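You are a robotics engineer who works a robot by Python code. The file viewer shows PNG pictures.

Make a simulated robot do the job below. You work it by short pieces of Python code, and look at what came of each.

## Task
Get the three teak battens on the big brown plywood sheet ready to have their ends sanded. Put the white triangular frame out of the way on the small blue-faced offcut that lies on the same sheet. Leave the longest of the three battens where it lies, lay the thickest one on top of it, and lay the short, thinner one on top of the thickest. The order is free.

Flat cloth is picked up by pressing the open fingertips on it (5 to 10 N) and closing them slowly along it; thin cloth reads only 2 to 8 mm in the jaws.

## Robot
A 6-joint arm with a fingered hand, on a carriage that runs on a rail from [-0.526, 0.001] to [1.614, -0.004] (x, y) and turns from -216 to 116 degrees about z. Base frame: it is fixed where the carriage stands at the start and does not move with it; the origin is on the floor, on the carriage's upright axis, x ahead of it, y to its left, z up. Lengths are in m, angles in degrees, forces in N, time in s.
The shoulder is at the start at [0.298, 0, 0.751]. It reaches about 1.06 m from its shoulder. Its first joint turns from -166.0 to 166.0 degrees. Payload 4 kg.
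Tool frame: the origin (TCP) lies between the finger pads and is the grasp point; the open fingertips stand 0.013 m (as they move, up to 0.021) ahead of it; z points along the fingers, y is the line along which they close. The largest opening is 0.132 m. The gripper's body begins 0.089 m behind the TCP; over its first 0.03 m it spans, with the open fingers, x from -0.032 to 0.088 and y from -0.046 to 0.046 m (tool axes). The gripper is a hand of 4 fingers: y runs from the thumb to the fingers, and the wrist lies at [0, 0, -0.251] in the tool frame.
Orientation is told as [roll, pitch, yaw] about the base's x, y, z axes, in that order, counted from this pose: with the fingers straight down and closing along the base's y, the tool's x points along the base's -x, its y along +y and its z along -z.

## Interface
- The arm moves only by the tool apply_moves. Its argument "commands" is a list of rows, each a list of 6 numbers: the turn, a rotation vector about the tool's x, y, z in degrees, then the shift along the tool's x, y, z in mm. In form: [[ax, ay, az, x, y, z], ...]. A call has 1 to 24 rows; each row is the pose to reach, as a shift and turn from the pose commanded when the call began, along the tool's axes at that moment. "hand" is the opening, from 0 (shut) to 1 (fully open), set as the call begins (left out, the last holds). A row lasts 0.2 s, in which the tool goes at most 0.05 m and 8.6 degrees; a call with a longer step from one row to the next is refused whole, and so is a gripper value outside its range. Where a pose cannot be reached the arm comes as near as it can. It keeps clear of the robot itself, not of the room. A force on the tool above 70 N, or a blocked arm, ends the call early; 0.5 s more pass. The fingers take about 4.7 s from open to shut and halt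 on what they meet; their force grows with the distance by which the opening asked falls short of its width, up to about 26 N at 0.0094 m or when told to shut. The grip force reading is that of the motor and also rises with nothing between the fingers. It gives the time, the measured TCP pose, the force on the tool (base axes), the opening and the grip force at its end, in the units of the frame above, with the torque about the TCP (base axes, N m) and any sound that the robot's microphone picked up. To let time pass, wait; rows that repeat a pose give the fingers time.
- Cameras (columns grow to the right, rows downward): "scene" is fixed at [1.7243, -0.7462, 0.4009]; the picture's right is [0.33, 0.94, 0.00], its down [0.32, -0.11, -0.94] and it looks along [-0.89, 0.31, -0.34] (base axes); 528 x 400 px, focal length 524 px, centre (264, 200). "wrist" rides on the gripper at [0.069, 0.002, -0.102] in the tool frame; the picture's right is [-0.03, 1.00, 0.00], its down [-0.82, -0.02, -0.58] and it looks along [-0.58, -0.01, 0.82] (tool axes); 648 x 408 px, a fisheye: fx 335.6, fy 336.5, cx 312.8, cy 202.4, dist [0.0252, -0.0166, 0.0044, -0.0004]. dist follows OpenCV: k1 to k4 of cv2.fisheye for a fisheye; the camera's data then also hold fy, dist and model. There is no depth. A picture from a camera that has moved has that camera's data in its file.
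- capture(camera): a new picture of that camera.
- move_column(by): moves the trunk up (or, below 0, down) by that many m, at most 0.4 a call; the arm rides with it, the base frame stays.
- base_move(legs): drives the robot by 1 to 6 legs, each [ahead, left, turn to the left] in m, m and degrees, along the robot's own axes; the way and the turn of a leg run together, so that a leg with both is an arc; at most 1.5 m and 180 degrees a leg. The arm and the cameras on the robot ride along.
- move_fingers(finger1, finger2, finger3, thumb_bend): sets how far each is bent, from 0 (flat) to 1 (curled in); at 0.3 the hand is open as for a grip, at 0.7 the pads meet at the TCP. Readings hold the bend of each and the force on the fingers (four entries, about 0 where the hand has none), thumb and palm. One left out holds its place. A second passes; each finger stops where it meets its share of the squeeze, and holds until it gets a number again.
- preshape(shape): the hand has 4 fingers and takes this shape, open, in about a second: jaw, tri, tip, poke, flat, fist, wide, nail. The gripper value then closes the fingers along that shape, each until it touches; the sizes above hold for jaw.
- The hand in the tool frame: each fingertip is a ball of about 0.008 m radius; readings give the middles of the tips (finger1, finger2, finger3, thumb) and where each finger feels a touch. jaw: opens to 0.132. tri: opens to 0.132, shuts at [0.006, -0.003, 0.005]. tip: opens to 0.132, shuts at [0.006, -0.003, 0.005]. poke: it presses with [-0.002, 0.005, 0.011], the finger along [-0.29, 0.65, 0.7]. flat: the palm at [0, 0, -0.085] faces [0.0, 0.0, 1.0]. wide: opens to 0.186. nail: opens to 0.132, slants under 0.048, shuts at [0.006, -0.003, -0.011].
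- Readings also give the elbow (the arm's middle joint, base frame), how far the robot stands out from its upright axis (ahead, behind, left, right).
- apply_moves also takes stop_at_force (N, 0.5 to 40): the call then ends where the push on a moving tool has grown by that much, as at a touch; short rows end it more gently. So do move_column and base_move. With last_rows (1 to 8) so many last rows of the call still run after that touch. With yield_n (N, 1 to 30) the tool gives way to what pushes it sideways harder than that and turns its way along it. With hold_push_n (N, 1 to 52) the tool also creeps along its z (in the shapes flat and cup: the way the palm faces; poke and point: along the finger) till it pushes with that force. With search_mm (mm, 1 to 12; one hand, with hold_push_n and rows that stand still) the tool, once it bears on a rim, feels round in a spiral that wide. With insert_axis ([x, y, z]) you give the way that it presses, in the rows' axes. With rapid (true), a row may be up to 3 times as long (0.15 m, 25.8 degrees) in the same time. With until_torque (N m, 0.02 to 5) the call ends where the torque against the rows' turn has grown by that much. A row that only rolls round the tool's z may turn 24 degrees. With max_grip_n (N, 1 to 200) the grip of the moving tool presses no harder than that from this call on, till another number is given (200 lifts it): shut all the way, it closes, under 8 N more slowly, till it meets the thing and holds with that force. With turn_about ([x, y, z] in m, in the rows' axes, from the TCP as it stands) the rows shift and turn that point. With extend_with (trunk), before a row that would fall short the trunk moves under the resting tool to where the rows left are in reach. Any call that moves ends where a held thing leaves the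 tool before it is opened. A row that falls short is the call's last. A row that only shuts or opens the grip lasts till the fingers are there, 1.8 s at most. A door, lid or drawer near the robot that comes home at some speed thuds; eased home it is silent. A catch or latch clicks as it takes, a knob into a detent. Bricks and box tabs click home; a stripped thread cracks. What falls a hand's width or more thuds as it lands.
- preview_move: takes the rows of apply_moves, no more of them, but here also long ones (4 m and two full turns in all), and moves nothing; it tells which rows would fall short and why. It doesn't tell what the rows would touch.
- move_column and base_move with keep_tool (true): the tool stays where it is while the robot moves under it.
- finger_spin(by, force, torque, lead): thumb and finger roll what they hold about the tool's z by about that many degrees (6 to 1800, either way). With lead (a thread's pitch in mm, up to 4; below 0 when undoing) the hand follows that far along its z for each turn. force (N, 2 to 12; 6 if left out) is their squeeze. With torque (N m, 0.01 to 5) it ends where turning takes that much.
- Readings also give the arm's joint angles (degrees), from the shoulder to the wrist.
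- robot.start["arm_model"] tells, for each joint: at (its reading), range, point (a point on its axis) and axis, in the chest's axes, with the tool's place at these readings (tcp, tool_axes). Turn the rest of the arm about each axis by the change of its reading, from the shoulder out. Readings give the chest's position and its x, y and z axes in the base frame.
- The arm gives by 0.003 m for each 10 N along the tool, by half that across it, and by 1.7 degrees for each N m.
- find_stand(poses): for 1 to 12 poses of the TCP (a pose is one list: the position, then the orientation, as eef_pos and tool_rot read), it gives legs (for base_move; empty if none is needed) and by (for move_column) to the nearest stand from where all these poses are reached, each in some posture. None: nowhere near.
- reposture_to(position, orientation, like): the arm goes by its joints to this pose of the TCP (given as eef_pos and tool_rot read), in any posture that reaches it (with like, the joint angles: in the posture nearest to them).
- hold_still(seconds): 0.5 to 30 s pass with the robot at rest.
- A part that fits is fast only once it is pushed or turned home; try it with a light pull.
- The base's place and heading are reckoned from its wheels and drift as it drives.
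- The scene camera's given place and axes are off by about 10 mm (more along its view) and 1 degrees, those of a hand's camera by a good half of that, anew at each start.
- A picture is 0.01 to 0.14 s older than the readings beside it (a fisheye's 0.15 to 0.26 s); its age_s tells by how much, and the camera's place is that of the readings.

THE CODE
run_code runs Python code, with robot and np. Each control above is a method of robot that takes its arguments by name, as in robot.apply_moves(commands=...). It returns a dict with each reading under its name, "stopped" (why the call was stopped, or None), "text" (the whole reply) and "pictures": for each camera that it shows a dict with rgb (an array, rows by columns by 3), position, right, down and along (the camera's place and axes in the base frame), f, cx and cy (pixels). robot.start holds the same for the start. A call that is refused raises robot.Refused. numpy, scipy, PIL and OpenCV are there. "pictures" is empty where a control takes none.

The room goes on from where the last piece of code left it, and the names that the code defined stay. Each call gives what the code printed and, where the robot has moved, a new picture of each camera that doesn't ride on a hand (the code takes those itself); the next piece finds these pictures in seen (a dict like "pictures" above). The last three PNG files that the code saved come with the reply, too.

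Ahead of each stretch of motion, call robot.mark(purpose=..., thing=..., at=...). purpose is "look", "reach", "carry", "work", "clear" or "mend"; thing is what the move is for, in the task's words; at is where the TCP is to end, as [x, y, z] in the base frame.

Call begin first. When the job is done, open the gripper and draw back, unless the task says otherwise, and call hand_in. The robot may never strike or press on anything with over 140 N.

Request:
begin()

```text
The code runs in /workdir/runs/start0.
time_s: 0.0
eef_pos: [0.3454, -0.4161, 0.3183]
tool_rot: [-0.1, -0.1, 0.0]
ft_force: [0.6, 0.7, -0.5]
ft_torque: [-0.01, -0.01, 0.0]
gripper_width: 0.1318
grasp_force: 0.1
shape: jaw
bend: [0.3, 0.3, 0.3, 0.3]
finger forces: [0.0, 0.1, 0.0, 0.0, 0.1, 0.0]
fingertips: [[0.0178, 0.0735, 0.005], [-0.0176, 0.0747, 0.005], [-0.0182, -0.0743, 0.0044], [0.0185, -0.0743, 0.0049]]
joint angles: [83.5, 57.4, 0.0, 122.6, -54.4, 0.0, -119.1]
elbow: [0.3398, -0.3771, 0.9482]
trunk travel left (down, up): [-0.066, 0.562]
robot x, y, heading: [-0.0037, 0.0009, -0.1]
stands out: [1.845, 0.756, 0.238, 0.499]
chest position: [0.2978, -0.0007, 0.7507]
chest axes: [[1.0, 0.0, 0.0], [0.0, 1.0, 0.0], [0.0, 0.0, 1.0]]
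at 0 s; pictures: scene
```

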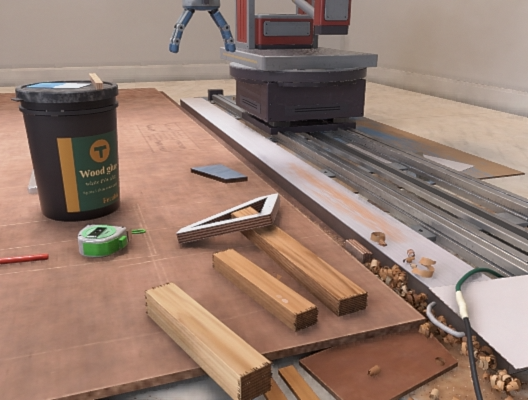

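```python
import numpy as np, cv2
from PIL import Image
s=robot.start
for k,v in s.items():
    if k not in('pictures','text'): print(k,v)
for k,p in s['pictures'].items():
    print(k,{a:b for a,b in p.items() if a!='rgb'})
p=s['pictures']['scene']
Image.fromarray(p['rgb']).resize((1584,1200),Image.LANCZOS).save('scene0.png')
w=robot.capture(camera='wrist')
pw=w['pictures']['wrist']
print({a:b for a,b in pw.items() if a!='rgb'})
Image.fromarray(pw['rgb']).resize((1296,816),Image.LANCZOS).save('wrist0.png')
```

```text
stopped None
time_s 0.0
eef_pos [0.3454, -0.4161, 0.3183]
tool_rot [-0.1, -0.1, 0.0]
ft_force [0.6, 0.7, -0.5]
ft_torque [-0.01, -0.01, 0.0]
gripper_width 0.1318
grasp_force 0.1
shape jaw
bend [0.3, 0.3, 0.3, 0.3]
finger forces [0.0, 0.1, 0.0, 0.0, 0.1, 0.0]
fingertips [[0.0178, 0.0735, 0.005], [-0.0176, 0.0747, 0.005], [-0.0182, -0.0743, 0.0044], [0.0185, -0.0743, 0.0049]]
joint angles [83.5, 57.4, 0.0, 122.6, -54.4, 0.0, -119.1]
elbow [0.3398, -0.3771, 0.9482]
trunk travel left (down, up) [-0.066, 0.562]
robot x, y, heading [-0.0037, 0.0009, -0.1]
stands out [1.845, 0.756, 0.238, 0.499]
chest position [0.2978, -0.0007, 0.7507]
chest axes [[1.0, 0.0, 0.0], [0.0, 1.0, 0.0], [0.0, 0.0, 1.0]]
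arm_model {'at': [83.47, 57.36, 0.0, 122.63, -54.35, 0.0, -119.12], 'range': [[-164.0, 164.0], [-84.0, 118.0], [0.0, 0.0], [2.0, 147.0], [-164.0, 164.0], [-115.0, 115.0], [-172.0, 172.0]], 'point': [[0.0, 0.0, -0.1625], [0.0, 0.0, 0.0], [0.0122, -0.1064, 0.0686], [0.043, -0.3762, 0.195], [0.0476, -0.416, 0.0746], [0.0476, -0.416, -0.181], [0.0476, -0.416, -0.251]], 'axis': [[0.0, 0.0, -1.0], [0.9935, 0.1137, 0.0], [0.0, 0.0, 0.0], [0.9935, 0.1137, 0.0], [0.0, -0.0001, -1.0], [0.4866, 0.8736, -0.0001], [0.0, -0.0001, -1.0]], 'slides': [False, False, False, False, False, False, False], 'tcp': [0.0476, -0.416, -0.4324], 'tool_axes': [[-1.0, 0.0, 0.0], [0.0, 1.0, -0.0001], [0.0, -0.0001, -1.0]]}
scene {'position': array([ 1.7243, -0.7462,  0.4009]), 'right': array([0.3348, 0.9423, 0.    ]), 'down': array([ 0.3223, -0.1145, -0.9397]), 'along': array([-0.8854,  0.3146, -0.3421]), 'f': 523.7, 'cx': 264.0, 'cy': 200.0, 'age_s': 0.095}
wrist {'position': array([ 0.276 , -0.4142,  0.419 ]), 'right': array([ 0.0255,  0.9997, -0.001 ]), 'down': array([ 0.8157, -0.0203,  0.5781]), 'along': array([ 0.5779, -0.0156, -0.8159]), 'f': 335.6, 'cx': 312.8, 'cy': 202.4, 'fy': 336.5, 'dist': array([ 0.0252, -0.0166,  0.0044, -0.0004]), 'model': 'fisheye', 'age_s': 0.175}
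{'position': array([ 0.276 , -0.4142,  0.419 ]), 'right': array([ 0.0255,  0.9997, -0.001 ]), 'down': array([ 0.8157, -0.0203,  0.5781]), 'along': array([ 0.5779, -0.0156, -0.8159]), 'f': 335.6, 'cx': 312.8, 'cy': 202.4, 'fy': 336.5, 'dist': array([ 0.0252, -0.0166,  0.0044, -0.0004]), 'model': 'fisheye', 'age_s': 0.175}
at 0 s; pictures: scene0.png, wrist0.png
```

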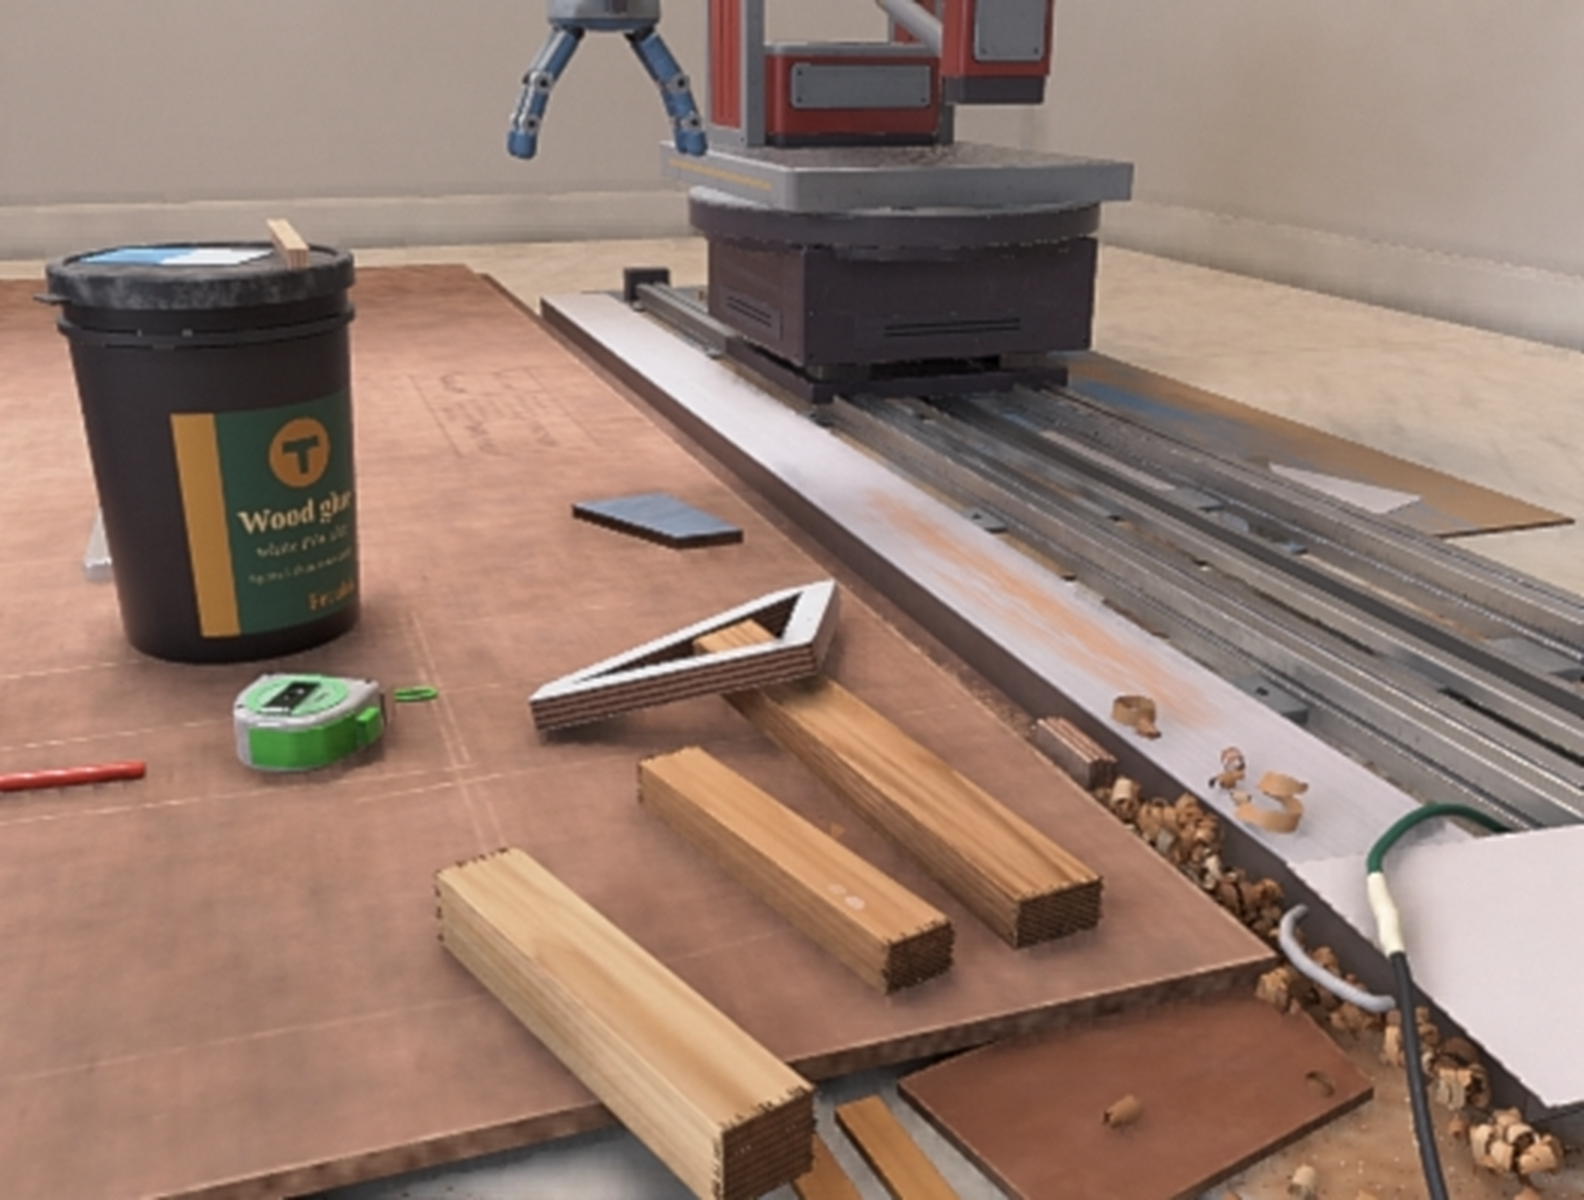

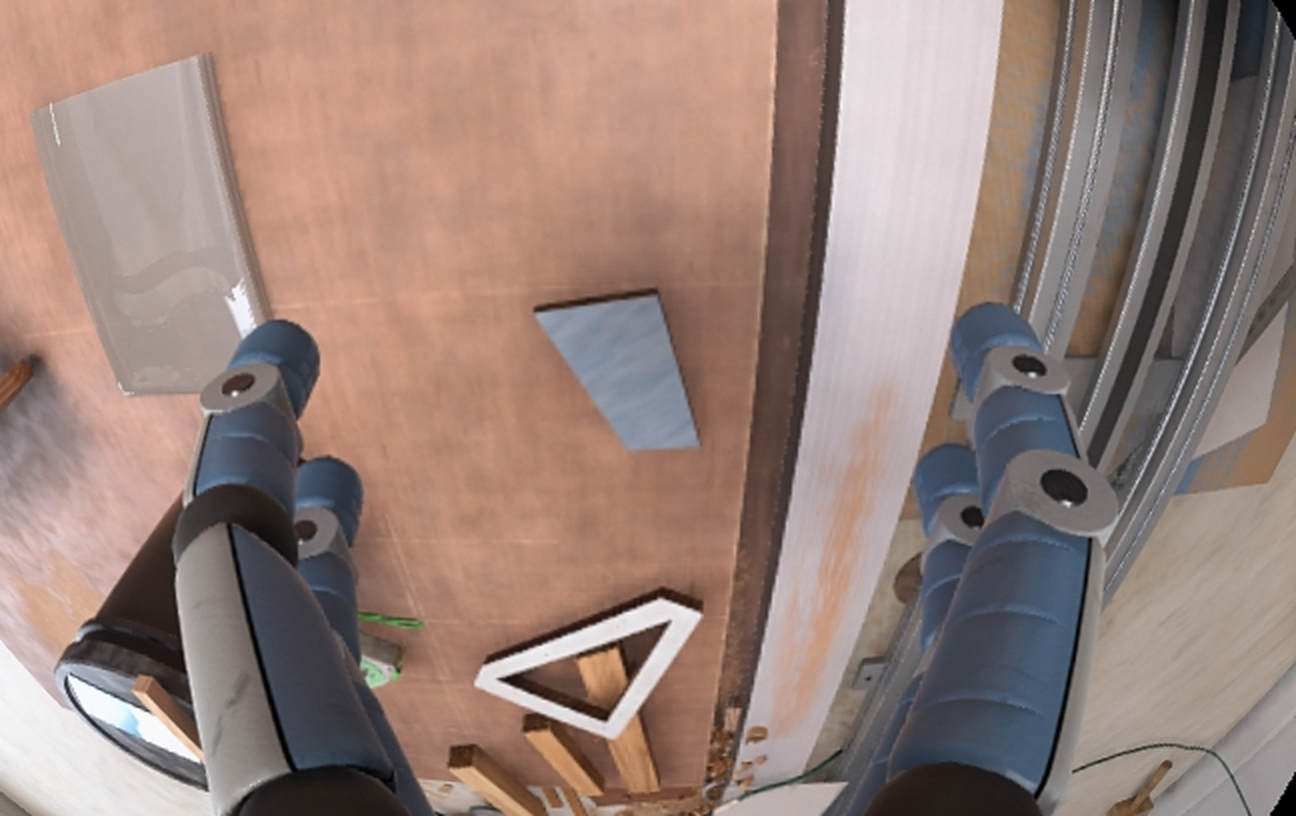

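```python
def ray(p,u,v):
    if p.get('model')=='fisheye':
        K=np.array([[p['f'],0,p['cx']],[0,p['fy'],p['cy']],[0,0,1.]])
        x,y=cv2.fisheye.undistortPoints(np.array([[[u,v]]],float),K,np.array(p['dist'],float))[0,0]
    else:
        x,y=(u-p['cx'])/p['f'],(v-p['cy'])/p['f']
    d=x*np.array(p['right'])+y*np.array(p['down'])+np.array(p['along'])
    return np.array(p['position']),d/np.linalg.norm(d)
def proj(p,X):
    X=np.atleast_2d(np.array(X,float))-np.array(p['position'])
    c=np.stack([X@p['right'],X@p['down'],X@p['along']],1)
    if p.get('model')=='fisheye':
        r=np.hypot(c[:,0],c[:,1]); th=np.arctan2(r,c[:,2]); k=p['dist']
        td=th*(1+k[0]*th**2+k[1]*th**4+k[2]*th**6+k[3]*th**8)
        s_=td/np.maximum(r,1e-9)
        return np.stack([p['cx']+p['f']*c[:,0]*s_,p['cy']+p['fy']*c[:,1]*s_],1)
    return np.stack([p['cx']+p['f']*c[:,0]/c[:,2],p['cy']+p['f']*c[:,1]/c[:,2]],1)
def onz(p,u,v,z):
    o,d=ray(p,u,v); return o+d*(z-o[2])/d[2]
def tri(*obs):
    A=np.zeros((3,3));b=np.zeros(3);R=[]
    for p,u,v in obs:
        o,d=ray(p,u,v);M=np.eye(3)-np.outer(d,d);A+=M;b+=M@o;R.append((o,M))
    X=np.linalg.solve(A,b)
    return X,[float(np.linalg.norm(M@(X-o))) for o,M in R]
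from PIL import ImageDraw
def crop(p,box,sc,name,pts=None,grid=10):
    x0,y0,x1,y1=box
    im=Image.fromarray(p['rgb']).crop(box).resize(((x1-x0)*sc,(y1-y0)*sc),Image.BICUBIC)
    d=ImageDraw.Draw(im)
    if grid:
        for x in range((x0//grid+1)*grid,x1,grid):
            X=(x-x0+.5)*sc; d.line([(X,0),(X,8)],fill=(255,255,0)); d.text((X-8,9),str(x),fill=(255,255,0))
            for y in range((y0//grid+1)*grid,y1,grid):
                Y=(y-y0+.5)*sc; d.ellipse([X-1,Y-1,X+1,Y+1],fill=(0,255,255))
        for y in range((y0//grid+1)*grid,y1,grid):
            Y=(y-y0+.5)*sc; d.line([(0,Y),(8,Y)],fill=(255,255,0)); d.text((10,Y-5),str(y),fill=(255,255,0))
    if pts is not None:
        for u,v in pts:
            X=(u-x0+.5)*sc;Y=(v-y0+.5)*sc; d.ellipse([X-3,Y-3,X+3,Y+3],outline=(255,0,0))
    im.save(name)
np.set_printoptions(precision=4,suppress=True)
S0=p; W0=pw
crop(S0,(165,155,300,260),10,'a.png')
crop(S0,(135,215,385,400),6,'b.png')
crop(W0,(210,280,370,408),9,'c.png')
```

```text
at 0 s; pictures: a.png, b.png, c.png
```

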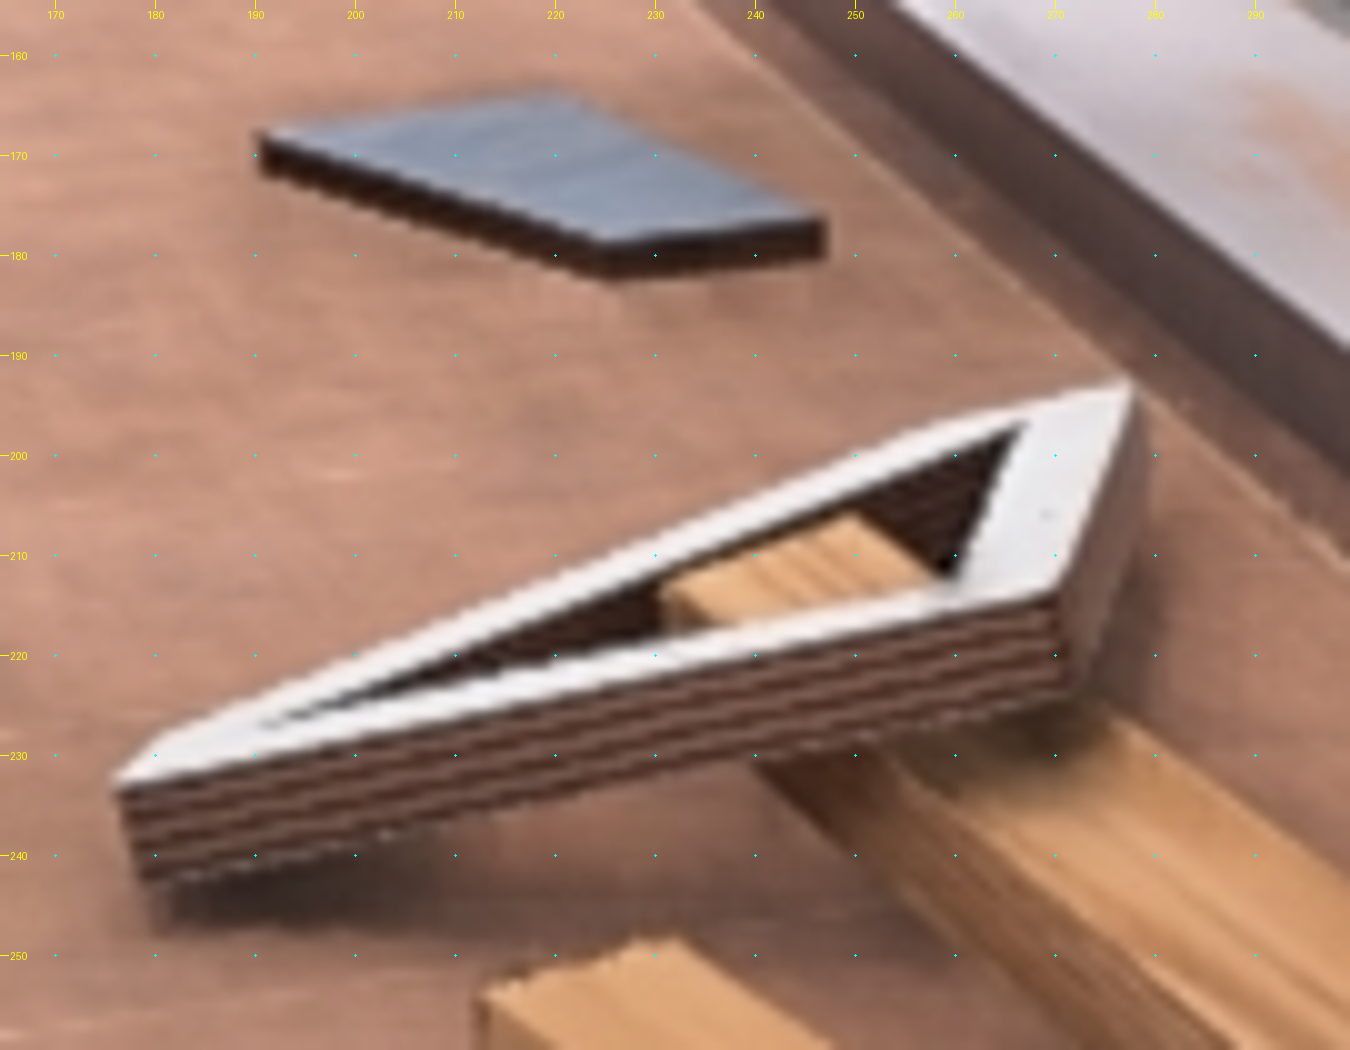

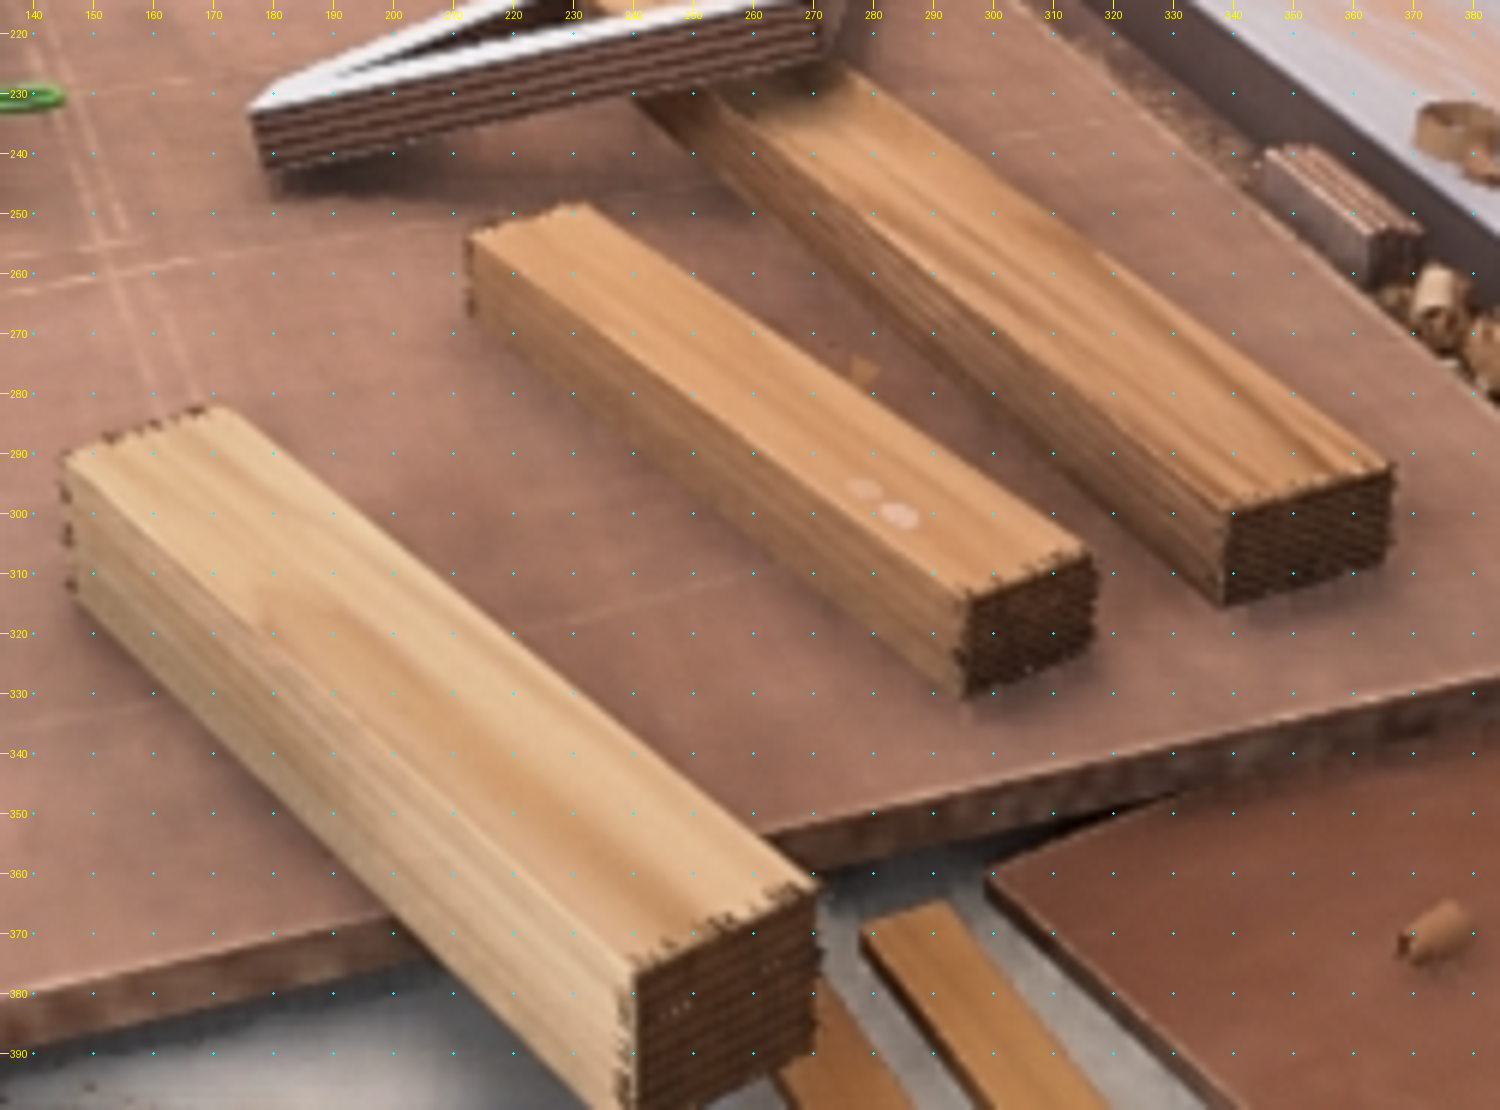

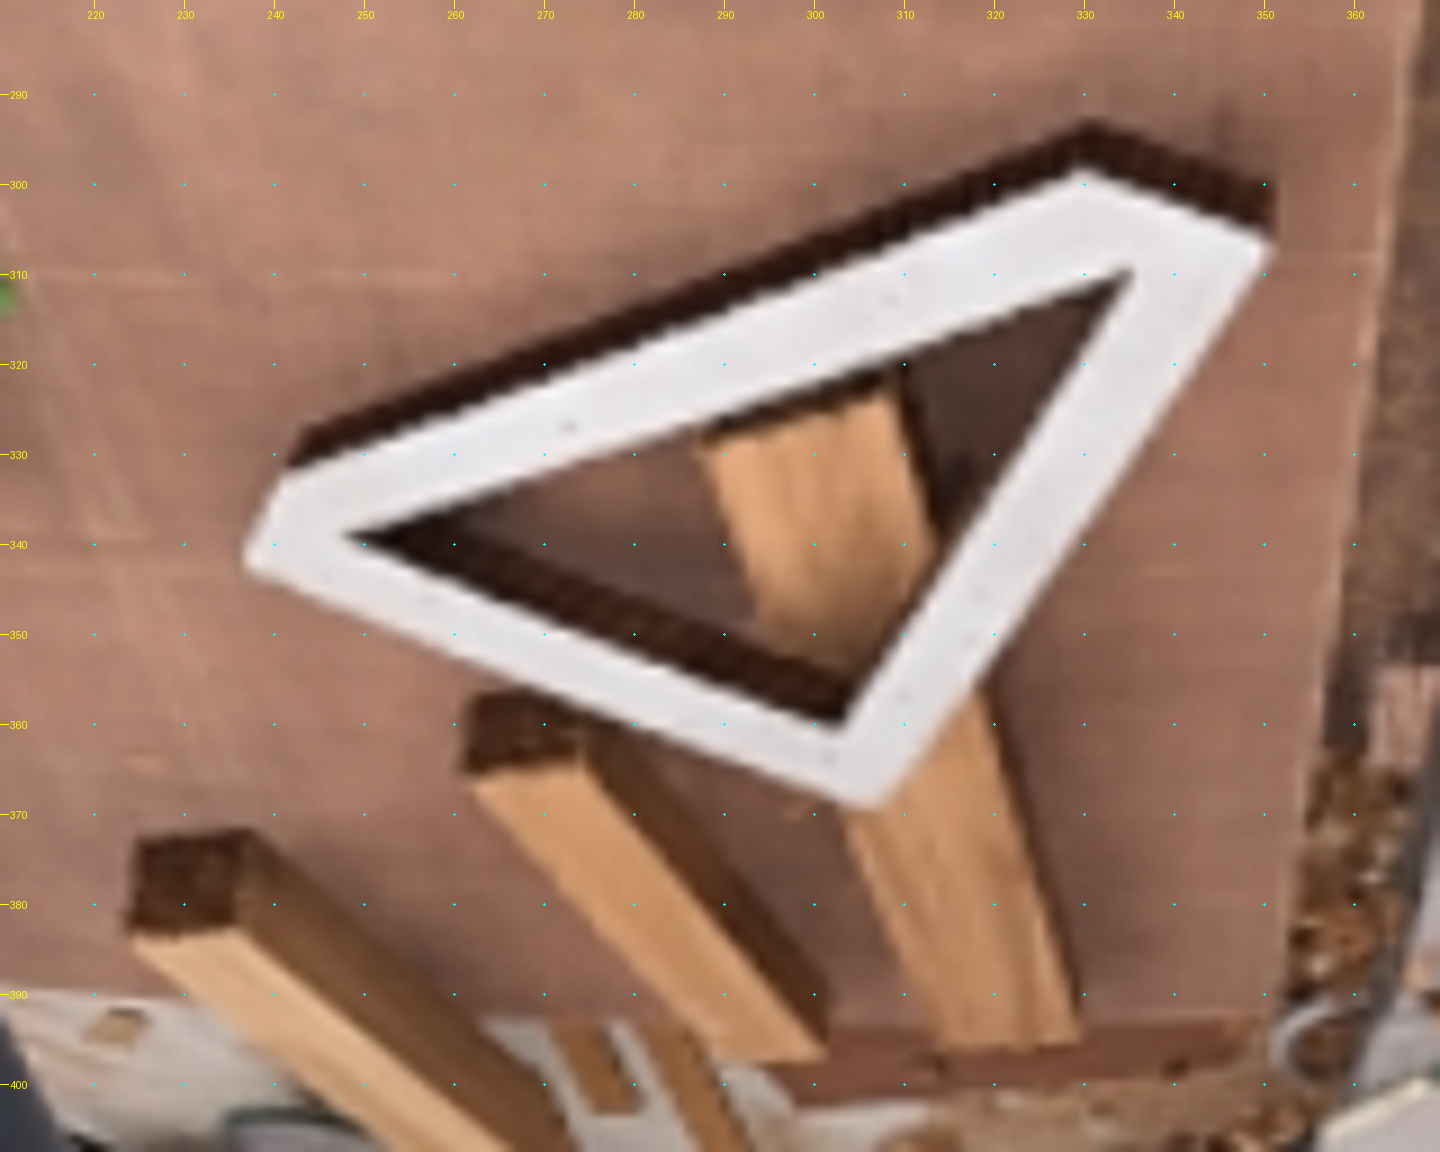

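```python
crop(W0,(255,135,365,235),10,'a.png')
pairs={
'blueA':((190.2,167.8),(267,155.5)),
'blueB':((220.5,163.5),(328.3,146.8)),
'blueC':((247.2,176),(349,222.8)),
'blueD':((225.5,178.6),(314.5,224.5)),
'fr_L1':((175.8,233),(236.3,342.3)),
'fr_L2':((180.5,228),(241,332)),
'fr_R1':((258.5,196.5),(330,298.3)),
'fr_R2':((277.8,192.5),(351.2,306.6)),
'fr_apex':((270,213.3),(307,370)),
'fr_inL':((189,227.3),(247,339)),
'fr_inR':((267.5,196.3),(335.5,309.3)),
'fr_inA':((260,212.5),(303,360.8)),
'long_fl':((230.5,213.5),(287,328.7)),
'long_fr':((249.5,206),(308.5,322.5)),
'long_nl':((339,299),(314.7,396)),
'long_nr':((366.5,292),(329.5,395.3)),
'short_fl':((212.3,254),(261.5,366)),
'short_fr':((232,248),(274.5,364.3)),
'short_nl':((295.5,314.5),(289.5,397.5)),
'short_nr':((317,306),(301.3,397)),
'thick_fl':((145,290.5),(223.7,383.6)),
'thick_fr':((172,281.7),(236,382.5)),
'sheetcorner':((425,319),(351.5,393)),
}
P={}
for k,(a,b) in pairs.items():
    X,e=tri((S0,*a),(W0,*b));P[k]=X;print(k,X,np.round(e,4))
# fingertips in scene
from scipy.spatial.transform import Rotation as Rot
R0=np.diag([-1.,1,-1])
def Rm(rpy): return Rot.from_euler('xyz',rpy,degrees=True).as_matrix()@R0
tips=np.array(s['eef_pos'])+np.array(s['fingertips'])@Rm(s['tool_rot']).T
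print(proj(S0,tips),proj(W0,tips))
crop(S0,(155,0,255,65),12,'b.png',pts=proj(S0,tips))
crop(W0,(90,130,570,300),3,'c.png',pts=proj(W0,tips),grid=20)
```

```text
blueA [ 0.4751 -0.4891  0.0269] [0.0092 0.0092]
blueB [ 0.4631 -0.408   0.0287] [0.0087 0.0087]
blueC [ 0.5871 -0.3764  0.0293] [0.0082 0.0082]
blueD [ 0.5899 -0.4293  0.0285] [0.0095 0.0095]
fr_L1 [ 0.9076 -0.6055  0.0434] [0.0089 0.0089]
fr_L2 [ 0.874  -0.5903  0.0371] [0.0098 0.0098]
fr_R1 [ 0.7536 -0.4044  0.0371] [0.009 0.009]
fr_R2 [ 0.7664 -0.3663  0.0467] [0.0094 0.0094]
fr_apex [ 0.9536 -0.4527  0.0802] [0.009 0.009]
fr_inL [ 0.8903 -0.5788  0.0437] [0.0092 0.0092]
fr_inR [ 0.7774 -0.3937  0.0444] [0.0085 0.0085]
fr_inA [ 0.9257 -0.4605  0.072 ] [0.0092 0.0092]
long_fl [ 0.8448 -0.49    0.043 ] [0.0099 0.0099]
long_fr [ 0.82   -0.4455  0.0443] [0.0091 0.0091]
long_nl [ 1.1894 -0.4416  0.046 ] [0.01 0.01]
long_nr [ 1.1853 -0.3994  0.0462] [0.009 0.009]
short_fl [ 1.0095 -0.5658  0.0458] [0.0108 0.0108]
short_fr [ 0.9972 -0.5318  0.0458] [0.0096 0.0096]
short_nl [ 1.207  -0.5121  0.0458] [0.0085 0.0085]
short_nr [ 1.1981 -0.4784  0.0467] [0.0089 0.0089]
thick_fl [ 1.1122 -0.6817  0.0567] [0.0102 0.0102]
thick_fr [ 1.0978 -0.6445  0.0561] [0.0098 0.0098]
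sheetcorner [ 1.2322 -0.335   0.0204] [0.0108 0.0108]
[[231.191   44.4643]
 [235.4346  45.2381]
 [178.5605  46.1733]
 [175.8576  45.5138]] [[502.2946 148.8986]
 [483.4281 221.3844]
 [146.8124 230.2194]
 [121.3397 156.4022]]
at 0 s; pictures: a.png, b.png, c.png
```

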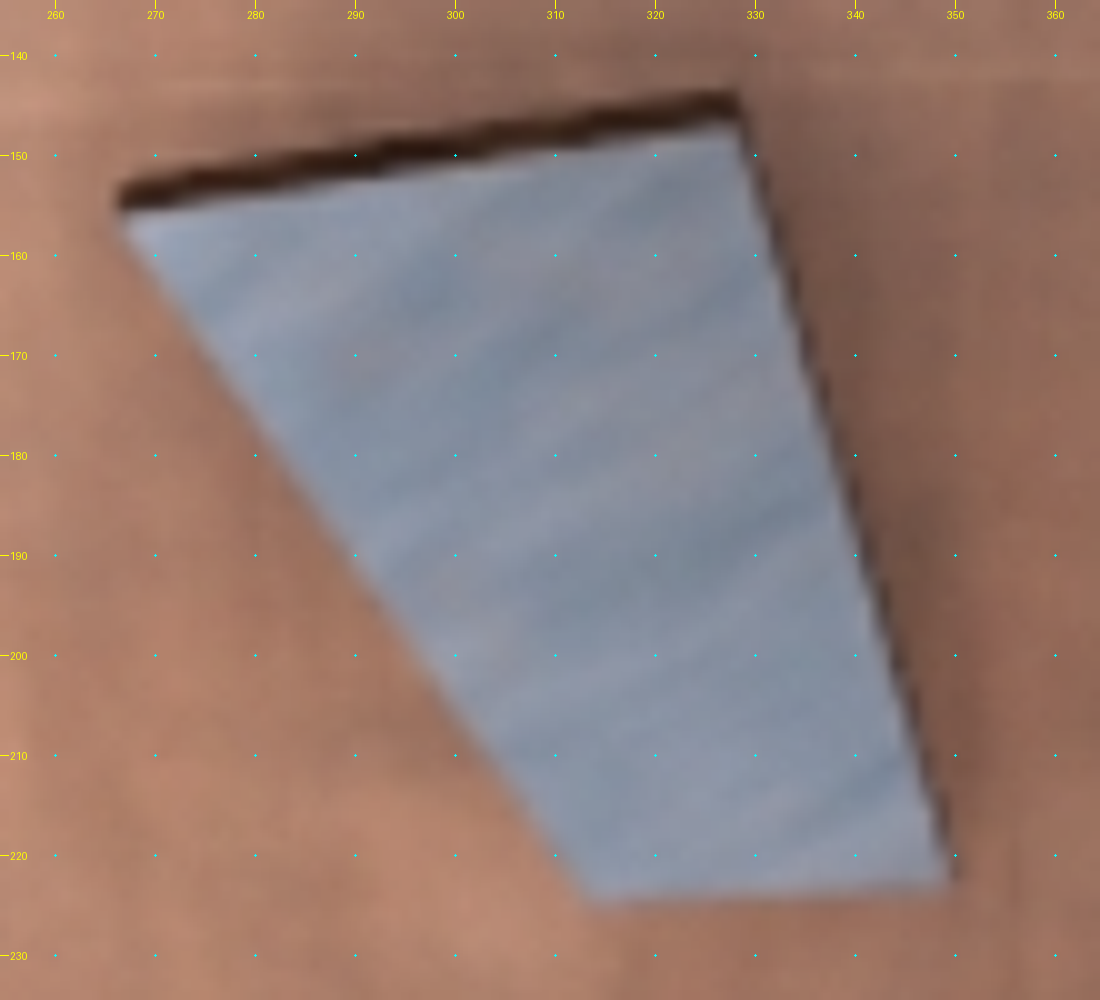

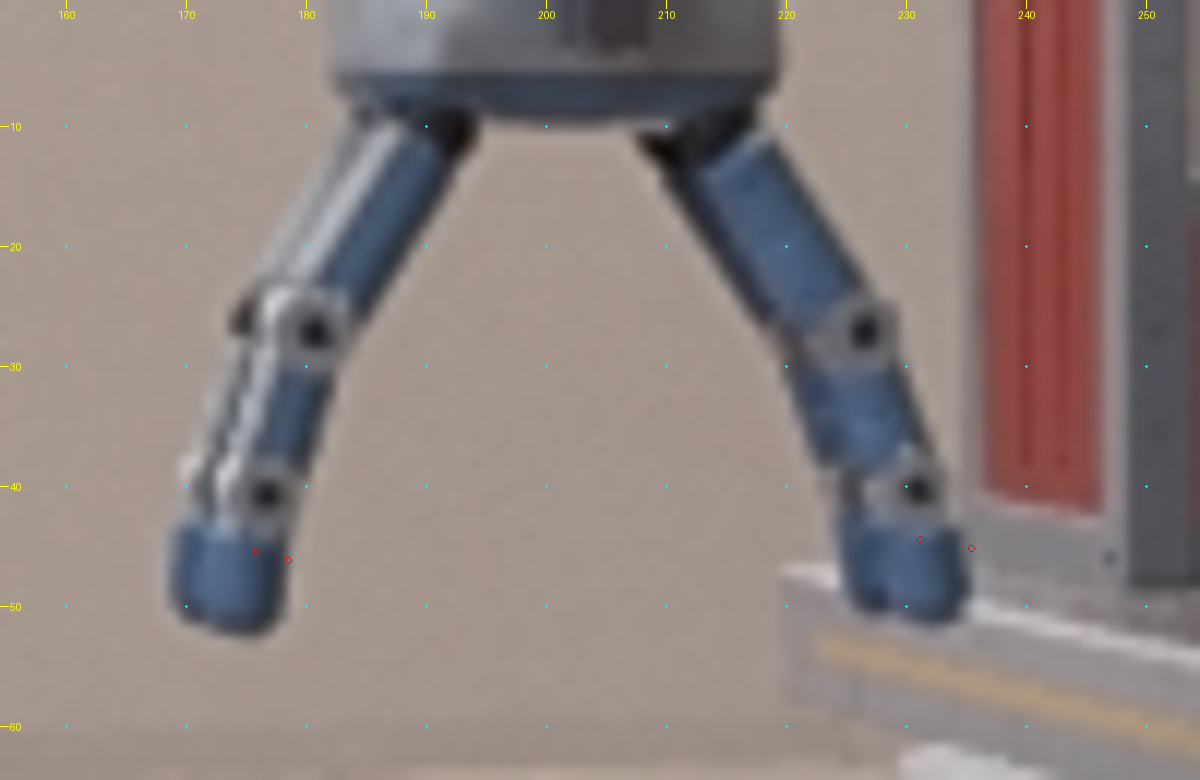

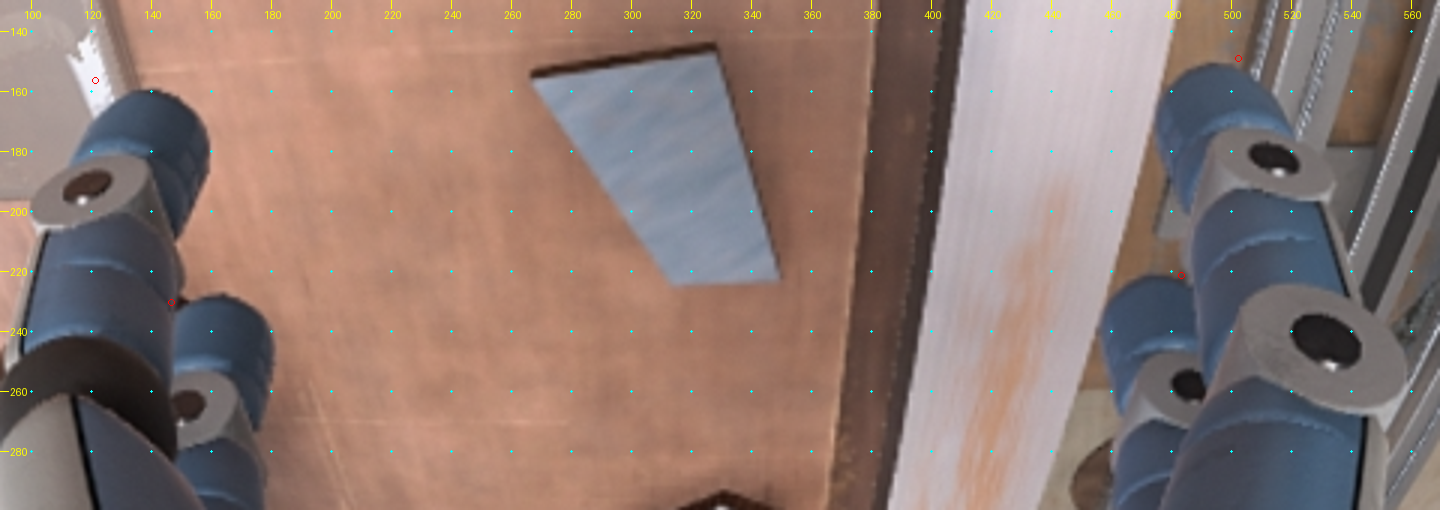

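```python
crop(W0,(95,145,200,280),8,'a.png',pts=proj(W0,tips))
crop(W0,(440,135,545,275),8,'b.png',pts=proj(W0,tips))
for uv in [(78,220),(41,210),(119.5,205)]: print('bucket',onz(S0,*uv,0.02))
o,d=ray(S0,67,87); print(o+d*(0.70-o[0])/d[0])
o,d=ray(S0,118,87); print(o+d*(0.72-o[0])/d[0])
print('tape',onz(S0,103,250,0.02))
print('thick near',onz(S0,240.5,377,0.056),onz(S0,271,362.5,0.056))
```

```text
bucket [ 0.7247 -0.7708  0.02  ]
bucket [ 0.6433 -0.8402  0.02  ]
bucket [ 0.6668 -0.6881  0.02  ]
[ 0.7    -0.7606  0.2689]
[ 0.72   -0.6728  0.2674]
tape [ 0.8797 -0.7339  0.02  ]
thick near [ 1.3105 -0.6241  0.056 ] [ 1.2993 -0.5875  0.056 ]
at 0 s; pictures: a.png, b.png
```

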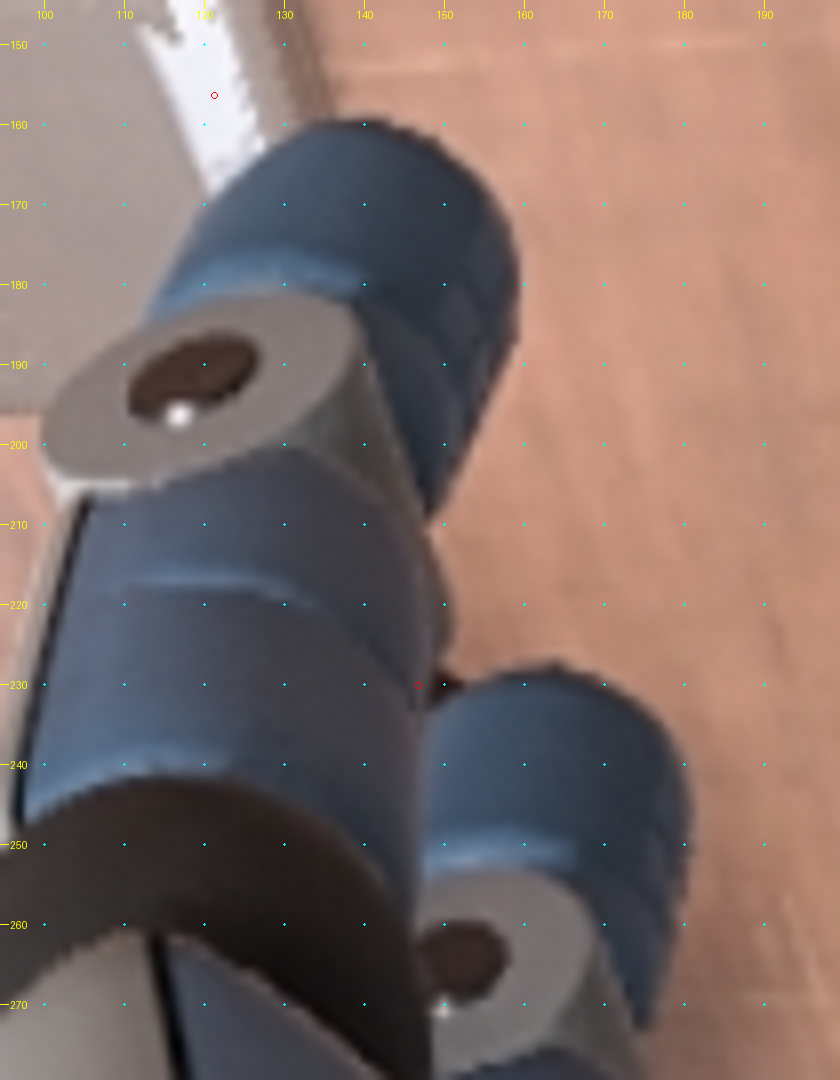

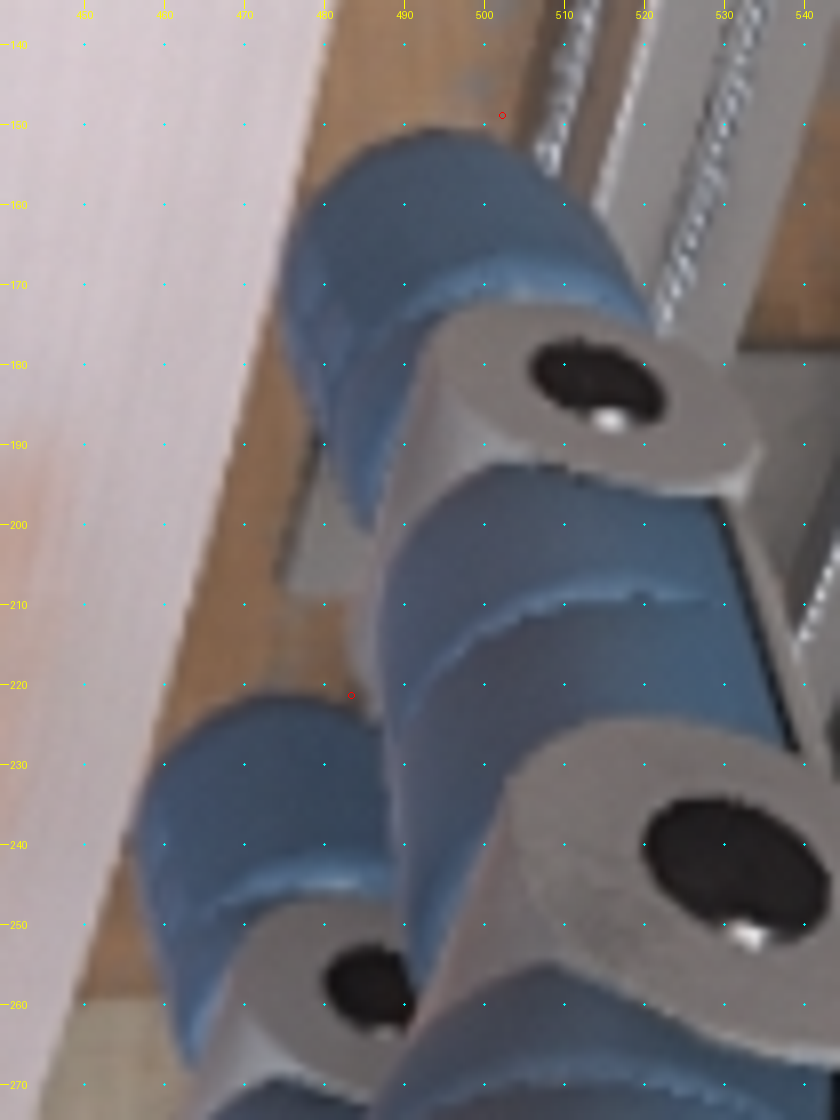

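```python
from scipy.optimize import least_squares
def axes(p): return np.stack([p['right'],p['down'],p['along']],1)
def adj(p,dx,base=None):
    A=axes(p); q=dict(p)
    pos=np.array(p['position'])+A@dx[:3]
    A2=A@Rot.from_rotvec(dx[3:6]).as_matrix()
    if base is not None:
        Rz=Rot.from_rotvec([0,0,base[2]]).as_matrix(); c=np.array([0,0,0.])
        pos=Rz@(pos-c)+c+np.array([base[0],base[1],0]); A2=Rz@A2
    q['position']=pos;q['right'],q['down'],q['along']=A2.T
    return q
views={'S':S0,'W0':W0}
obs={k:{'S':a,'W0':b} for k,(a,b) in pairs.items() if k!='sheetcorner'}
obs['blueA']['W0']=(266.2,156);obs['blueC']['W0']=(349.3,222.8);obs['blueD']['W0']=(313.8,225.2)
known=[('W0',tips[0],(495.5,171),1.5),('W0',tips[1],(475.5,239.5),1.5),('W0',tips[2],(162.5,246),1.5),('W0',tips[3],(138.5,180),1.5),
       ('S0',tips[0],(227.7,47.3),0.7),('S0',tips[1],(231.7,48.2),0.7),('S0',tips[2],(174.8,49.2),0.7),('S0',tips[3],(171.9,48.4),0.7)]
groups=[['blueA','blueB','blueC','blueD'],['long_fl','long_fr','long_nl','long_nr'],['short_fl','short_fr','short_nl','short_nr'],['thick_fl','thick_fr']]
USEBASE=False
def cams(x):
    out={}
    for k,p in views.items():
        if k[0]=='S': out[k]=adj(p,x[0:6])
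        elif k=='W0': out[k]=adj(p,x[6:12],x[12:15])
        else: out[k]=adj(p,x[6:12])
    return out
def BA():
    names=[k for k in obs if len(obs[k])>=2]
    X0=[tri(*[(views[v],*uv) for v,uv in obs[k].items()])[0] for k in names]
    sig=np.array([.01,.01,.015]+[np.radians(1)]*3+[.006]*3+[np.radians(.6)]*3+([.005,.002,np.radians(.5)] if USEBASE else [1e-5]*3))
    def res(x):
        C=cams(x);r=[x[:15]/sig];X=dict(zip(names,x[15:].reshape(-1,3)))
        for k in names:
            for v,uv in obs[k].items(): r.append((proj(C[v],X[k])[0]-uv)/0.6)
        for v,Y,uv,sg in known:
            if v in('W0','S0'):
                Y=Rot.from_rotvec([0,0,x[14]]).apply(Y)+np.array([x[12],x[13],0])
            r.append((proj(C['S' if v[0]=='S' else v],Y)[0]-uv)/sg)
        for g in groups:
            z=np.array([X[k][2] for k in g if k in X]); r.append((z-z.mean())/0.0005)
        return np.concatenate(r)
    sol=least_squares(res,np.concatenate([np.zeros(15),np.ravel(X0)]),loss='soft_l1',x_scale=0.01)
    x=sol.x;C=cams(x);X=dict(zip(names,x[15:].reshape(-1,3)))
    print('cost',sol.cost,'scene',x[:3],np.degrees(x[3:6]),'wrist',x[6:9],np.degrees(x[9:12]),'base',x[12:14],np.degrees(x[14]))
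    cov=np.linalg.inv(sol.jac.T@sol.jac);sd=np.sqrt(np.diag(cov))[15:].reshape(-1,3)
    for i,k in enumerate(names): print(k,X[k],np.round(sd[i]*1000,1),{v:np.round(proj(C[v],X[k])[0]-uv,1).tolist() for v,uv in obs[k].items()})
    return x[:15],C,X
cal,C,X=BA()
for v,Y,uv,sg in known: print(v,proj(C['S' if v[0]=='S' else v],Y)[0]-uv)

AM=s['arm_model']
def fk(q):
    R=np.eye(3);t=np.zeros(3);pts=[]
    for i in range(7):
        a=np.array(AM['axis'][i]);p_=np.array(AM['point'][i]);pts.append(R@p_+t)
        if i==2: continue
        Ri=Rot.from_rotvec(a/np.linalg.norm(a)*np.radians(q[i]-AM['at'][i])).as_matrix()
        t=t+R@(p_-Ri@p_);R=R@Ri
    return R@np.array(AM['tcp'])+t,R@np.array(AM['tool_axes']).T,pts
def ik(pos,R,chest,head,q0):
    Rc=Rot.from_euler('z',head,degrees=True).as_matrix()
    pl=Rc.T@(np.array(pos)-chest);Rl=Rc.T@R
    def res(q):
        a,b,_=fk(q);return np.concatenate([(a-pl)*10,Rot.from_matrix(b.T@Rl).as_rotvec(),(q-q0)*1e-5])
    sol=least_squares(res,np.array(q0,float));return sol.x,sol.cost
for bx,hd in [(0.55,-30),(0.6,-30),(0.6,-40)]:
    ch=np.array([bx+0.3015*np.cos(np.radians(hd)),0.3015*np.sin(np.radians(hd)),0.7507]);print(bx,hd,ch)
    for nm,pos,R in [('frame',[0.87,-0.48,0.05],Rm([18,0,-57])),('blue',[0.53,-0.43,0.045],Rm([0,0,-65])),('thick',[1.205,-0.635,0.04],Rm([0,0,16])),('short',[1.10,-0.52,0.035],Rm([0,0,15])),('long',[1.01,-0.445,0.07],Rm([0,0,7]))]:
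        az=np.degrees(np.arctan2(pos[1]-ch[1],pos[0]-ch[0]))
        q,c=ik(pos,R,ch,hd,np.array([hd-az,100,0,90,0,-20,-150.]));print(nm,np.round(q,0),round(c,6),R[:,2])
```

```text
cost 8.131808740311838 scene [0.0044 0.0032 0.006 ] [0.4722 0.1582 0.1661] wrist [-0.0004 -0.0076 -0.0106] [ 0.3104 -0.675   0.06  ] base [-0. -0.] -3.556363372059494e-07
blueA [ 0.462  -0.4862  0.0312] [1.9 2.3 2.5] {'S': [0.1, 0.1], 'W0': [-0.0, -0.0]}
blueB [ 0.4513 -0.4044  0.0313] [1.9 2.1 2.6] {'S': [0.0, 0.3], 'W0': [0.0, -0.0]}
blueC [ 0.5768 -0.3736  0.0311] [2.7 2.6 2.6] {'S': [-0.4, -0.1], 'W0': [0.2, 0.1]}
blueD [ 0.5797 -0.4272  0.0312] [2.7 2.6 2.6] {'S': [0.1, -0.1], 'W0': [-0.0, 0.0]}
fr_L1 [ 0.8945 -0.6045  0.044 ] [5.4 4.3 3.2] {'S': [-0.2, -0.0], 'W0': [0.3, 0.0]}
fr_L2 [ 0.861  -0.5894  0.038 ] [5.1 4.1 3.1] {'S': [0.2, 0.0], 'W0': [-0.2, -0.0]}
fr_R1 [ 0.7458 -0.4029  0.0375] [4.  3.3 2.8] {'S': [-0.0, 0.0], 'W0': [0.0, 0.0]}
fr_R2 [ 0.7602 -0.3647  0.0467] [4.2 3.3 2.8] {'S': [0.2, -0.1], 'W0': [-0.2, -0.1]}
fr_apex [ 0.9491 -0.4529  0.0798] [5.8 4.1 2.8] {'S': [-0.1, 0.0], 'W0': [0.1, 0.0]}
fr_inL [ 0.8781 -0.5779  0.0444] [5.3 4.1 3.1] {'S': [-0.1, -0.0], 'W0': [0.1, 0.0]}
fr_inR [ 0.7705 -0.3924  0.0445] [4.3 3.4 2.8] {'S': [-0.3, 0.1], 'W0': [0.2, 0.1]}
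fr_inA [ 0.92   -0.4605  0.0718] [5.5 4.  2.8] {'S': [0.0, -0.0], 'W0': [-0.0, -0.0]}
long_fl [ 0.8354 -0.4892  0.0441] [4.9 3.8 2.9] {'S': [0.2, -0.5], 'W0': [-0.3, 0.2]}
long_fr [ 0.8122 -0.4445  0.0443] [4.6 3.6 2.9] {'S': [-0.0, 0.1], 'W0': [0.0, -0.0]}
long_nl [ 1.187  -0.4445  0.0443] [7.5 5.4 3. ] {'S': [0.2, -0.1], 'W0': [-0.4, -0.3]}
long_nr [ 1.1836 -0.4018  0.0444] [7.4 5.5 3. ] {'S': [-0.0, 0.1], 'W0': [0.0, -0.3]}
short_fl [ 1.     -0.5666  0.0454] [6.3 4.7 3.2] {'S': [0.3, -0.0], 'W0': [-0.7, -0.1]}
short_fr [ 0.989  -0.5321  0.0454] [6.2 4.5 3.2] {'S': [-0.0, 0.0], 'W0': [0.0, -0.0]}
short_nl [ 1.2038 -0.514   0.0454] [7.7 5.6 3.3] {'S': [-0.2, 0.0], 'W0': [0.6, 0.4]}
short_nr [ 1.195  -0.4805  0.0455] [7.6 5.6 3.2] {'S': [-0.1, 0.1], 'W0': [0.3, 0.0]}
thick_fl [ 1.0987 -0.6825  0.0557] [7.2 5.3 3.6] {'S': [0.1, 0.1], 'W0': [-0.3, -0.1]}
thick_fr [ 1.0864 -0.6451  0.0556] [7.1 5.2 3.6] {'S': [-0.0, -0.0], 'W0': [0.0, 0.1]}
W0 [-0.9075  1.3466]
W0 [ 1.6629 -1.5295]
W0 [-0.3293  0.2891]
W0 [ 0.0046 -0.4404]
S0 [-0.1239  0.0738]
S0 [ 0.0901 -0.1037]
S0 [-0.1052 -0.1183]
S0 [0.1353 0.0753]
0.55 -30 [ 0.8111 -0.1507  0.7507]
frame [ 61.  96.   0.  97. -80. -15. -46.] 1e-06 [ 0.2592  0.1683 -0.9511]
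blue [ 105.   95.    0.   95.   -0.  -10. -160.] 0.0 [ 0.  0. -1.]
thick [  21.  106.   -0.   42.    0.   31. -157.] 0.0 [ 0.  0. -1.]
short [  22.   97.   -0.   81.    0.    2. -157.] 0.0 [ 0.  0. -1.]
long [  26.   92.    0.  104.    0.  -16. -153.] 0.0 [ 0.  0. -1.]
0.6 -30 [ 0.8611 -0.1507  0.7507]
frame [ 69.  96.   0.  96. -89. -13. -44.] 1e-06 [ 0.2592  0.1683 -0.9511]
blue [ 110.   95.    0.   89.   -0.   -4. -165.] 0.0 [ 0.  0. -1.]
thick [  25.  103.    0.   53.    0.   24. -161.] 0.0 [ 0.  0. -1.]
short [  27.   96.   -0.   86.   -0.   -3. -162.] 0.0 [ 0.  0. -1.]
long [  33.   93.   -0.  107.    0.  -20. -160.] 0.0 [ 0.  0. -1.]
0.6 -40 [ 0.831  -0.1938  0.7507]
frame [ 55.  97.   0. 102. -61. -16. -69.] 1e-06 [ 0.2592  0.1683 -0.9511]
blue [ 102.   95.    0.   96.   -0.  -12. -167.] 0.0 [ 0.  0. -1.]
thick [  10.  101.   -0.   58.    0.   21. -156.] 0.0 [ 0.  0. -1.]
short [  10.   96.   -0.   89.   -0.   -5. -155.] 0.0 [ 0.  0. -1.]
long [  15.   94.   -0.  109.    0.  -23. -152.] 0.0 [ 0.  0. -1.]
at 0 s; pictures: none, as the robot has not moved
```

```python
robot.mark(purpose='reach',thing='white triangular frame',at=[0.86,-0.48,0.05])
a=np.radians(15)
r=robot.base_move(legs=[[0.565*np.cos(a),0.565*np.sin(a),-30]])
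print(r['text'])
W1=robot.capture(camera='wrist')['pictures']['wrist']
r1=robot.capture(camera='scene');S1=r1['pictures']['scene']
Image.fromarray(W1['rgb']).resize((1296,816),Image.LANCZOS).save('a.png')
```

```text
time_s: 3.1
eef_pos: [0.6471, -0.5335, 0.3177]
tool_rot: [-0.1, 0.0, -29.8]
ft_force: [-0.5, 0.4, 0.2]
ft_torque: [0.01, -0.01, -0.02]
gripper_width: 0.1318
grasp_force: 0.0
shape: jaw
bend: [0.3, 0.3, 0.3, 0.3]
finger forces: [0.0, 0.0, 0.0, 0.0, 0.0, 0.1]
fingertips: [[0.0178, 0.0735, 0.005], [-0.0176, 0.0747, 0.005], [-0.0182, -0.0743, 0.0044], [0.0185, -0.0743, 0.0049]]
joint angles: [83.5, 57.4, 0.0, 122.6, -54.3, 0.0, -119.1]
elbow: [0.6658, -0.5, 0.9476]
trunk travel left (down, up): [-0.066, 0.562]
robot x, y, heading: [0.5556, -0.0027, -29.8]
stands out: [1.185, 1.203, 0.752, 0.762]
chest position: [0.8131, -0.1502, 0.7504]
chest axes: [[0.8678, -0.4969, -0.0001], [0.4969, 0.8678, 0.0], [0.0001, 0.0, 1.0]]
at 3 s; pictures: scene, a.png
```

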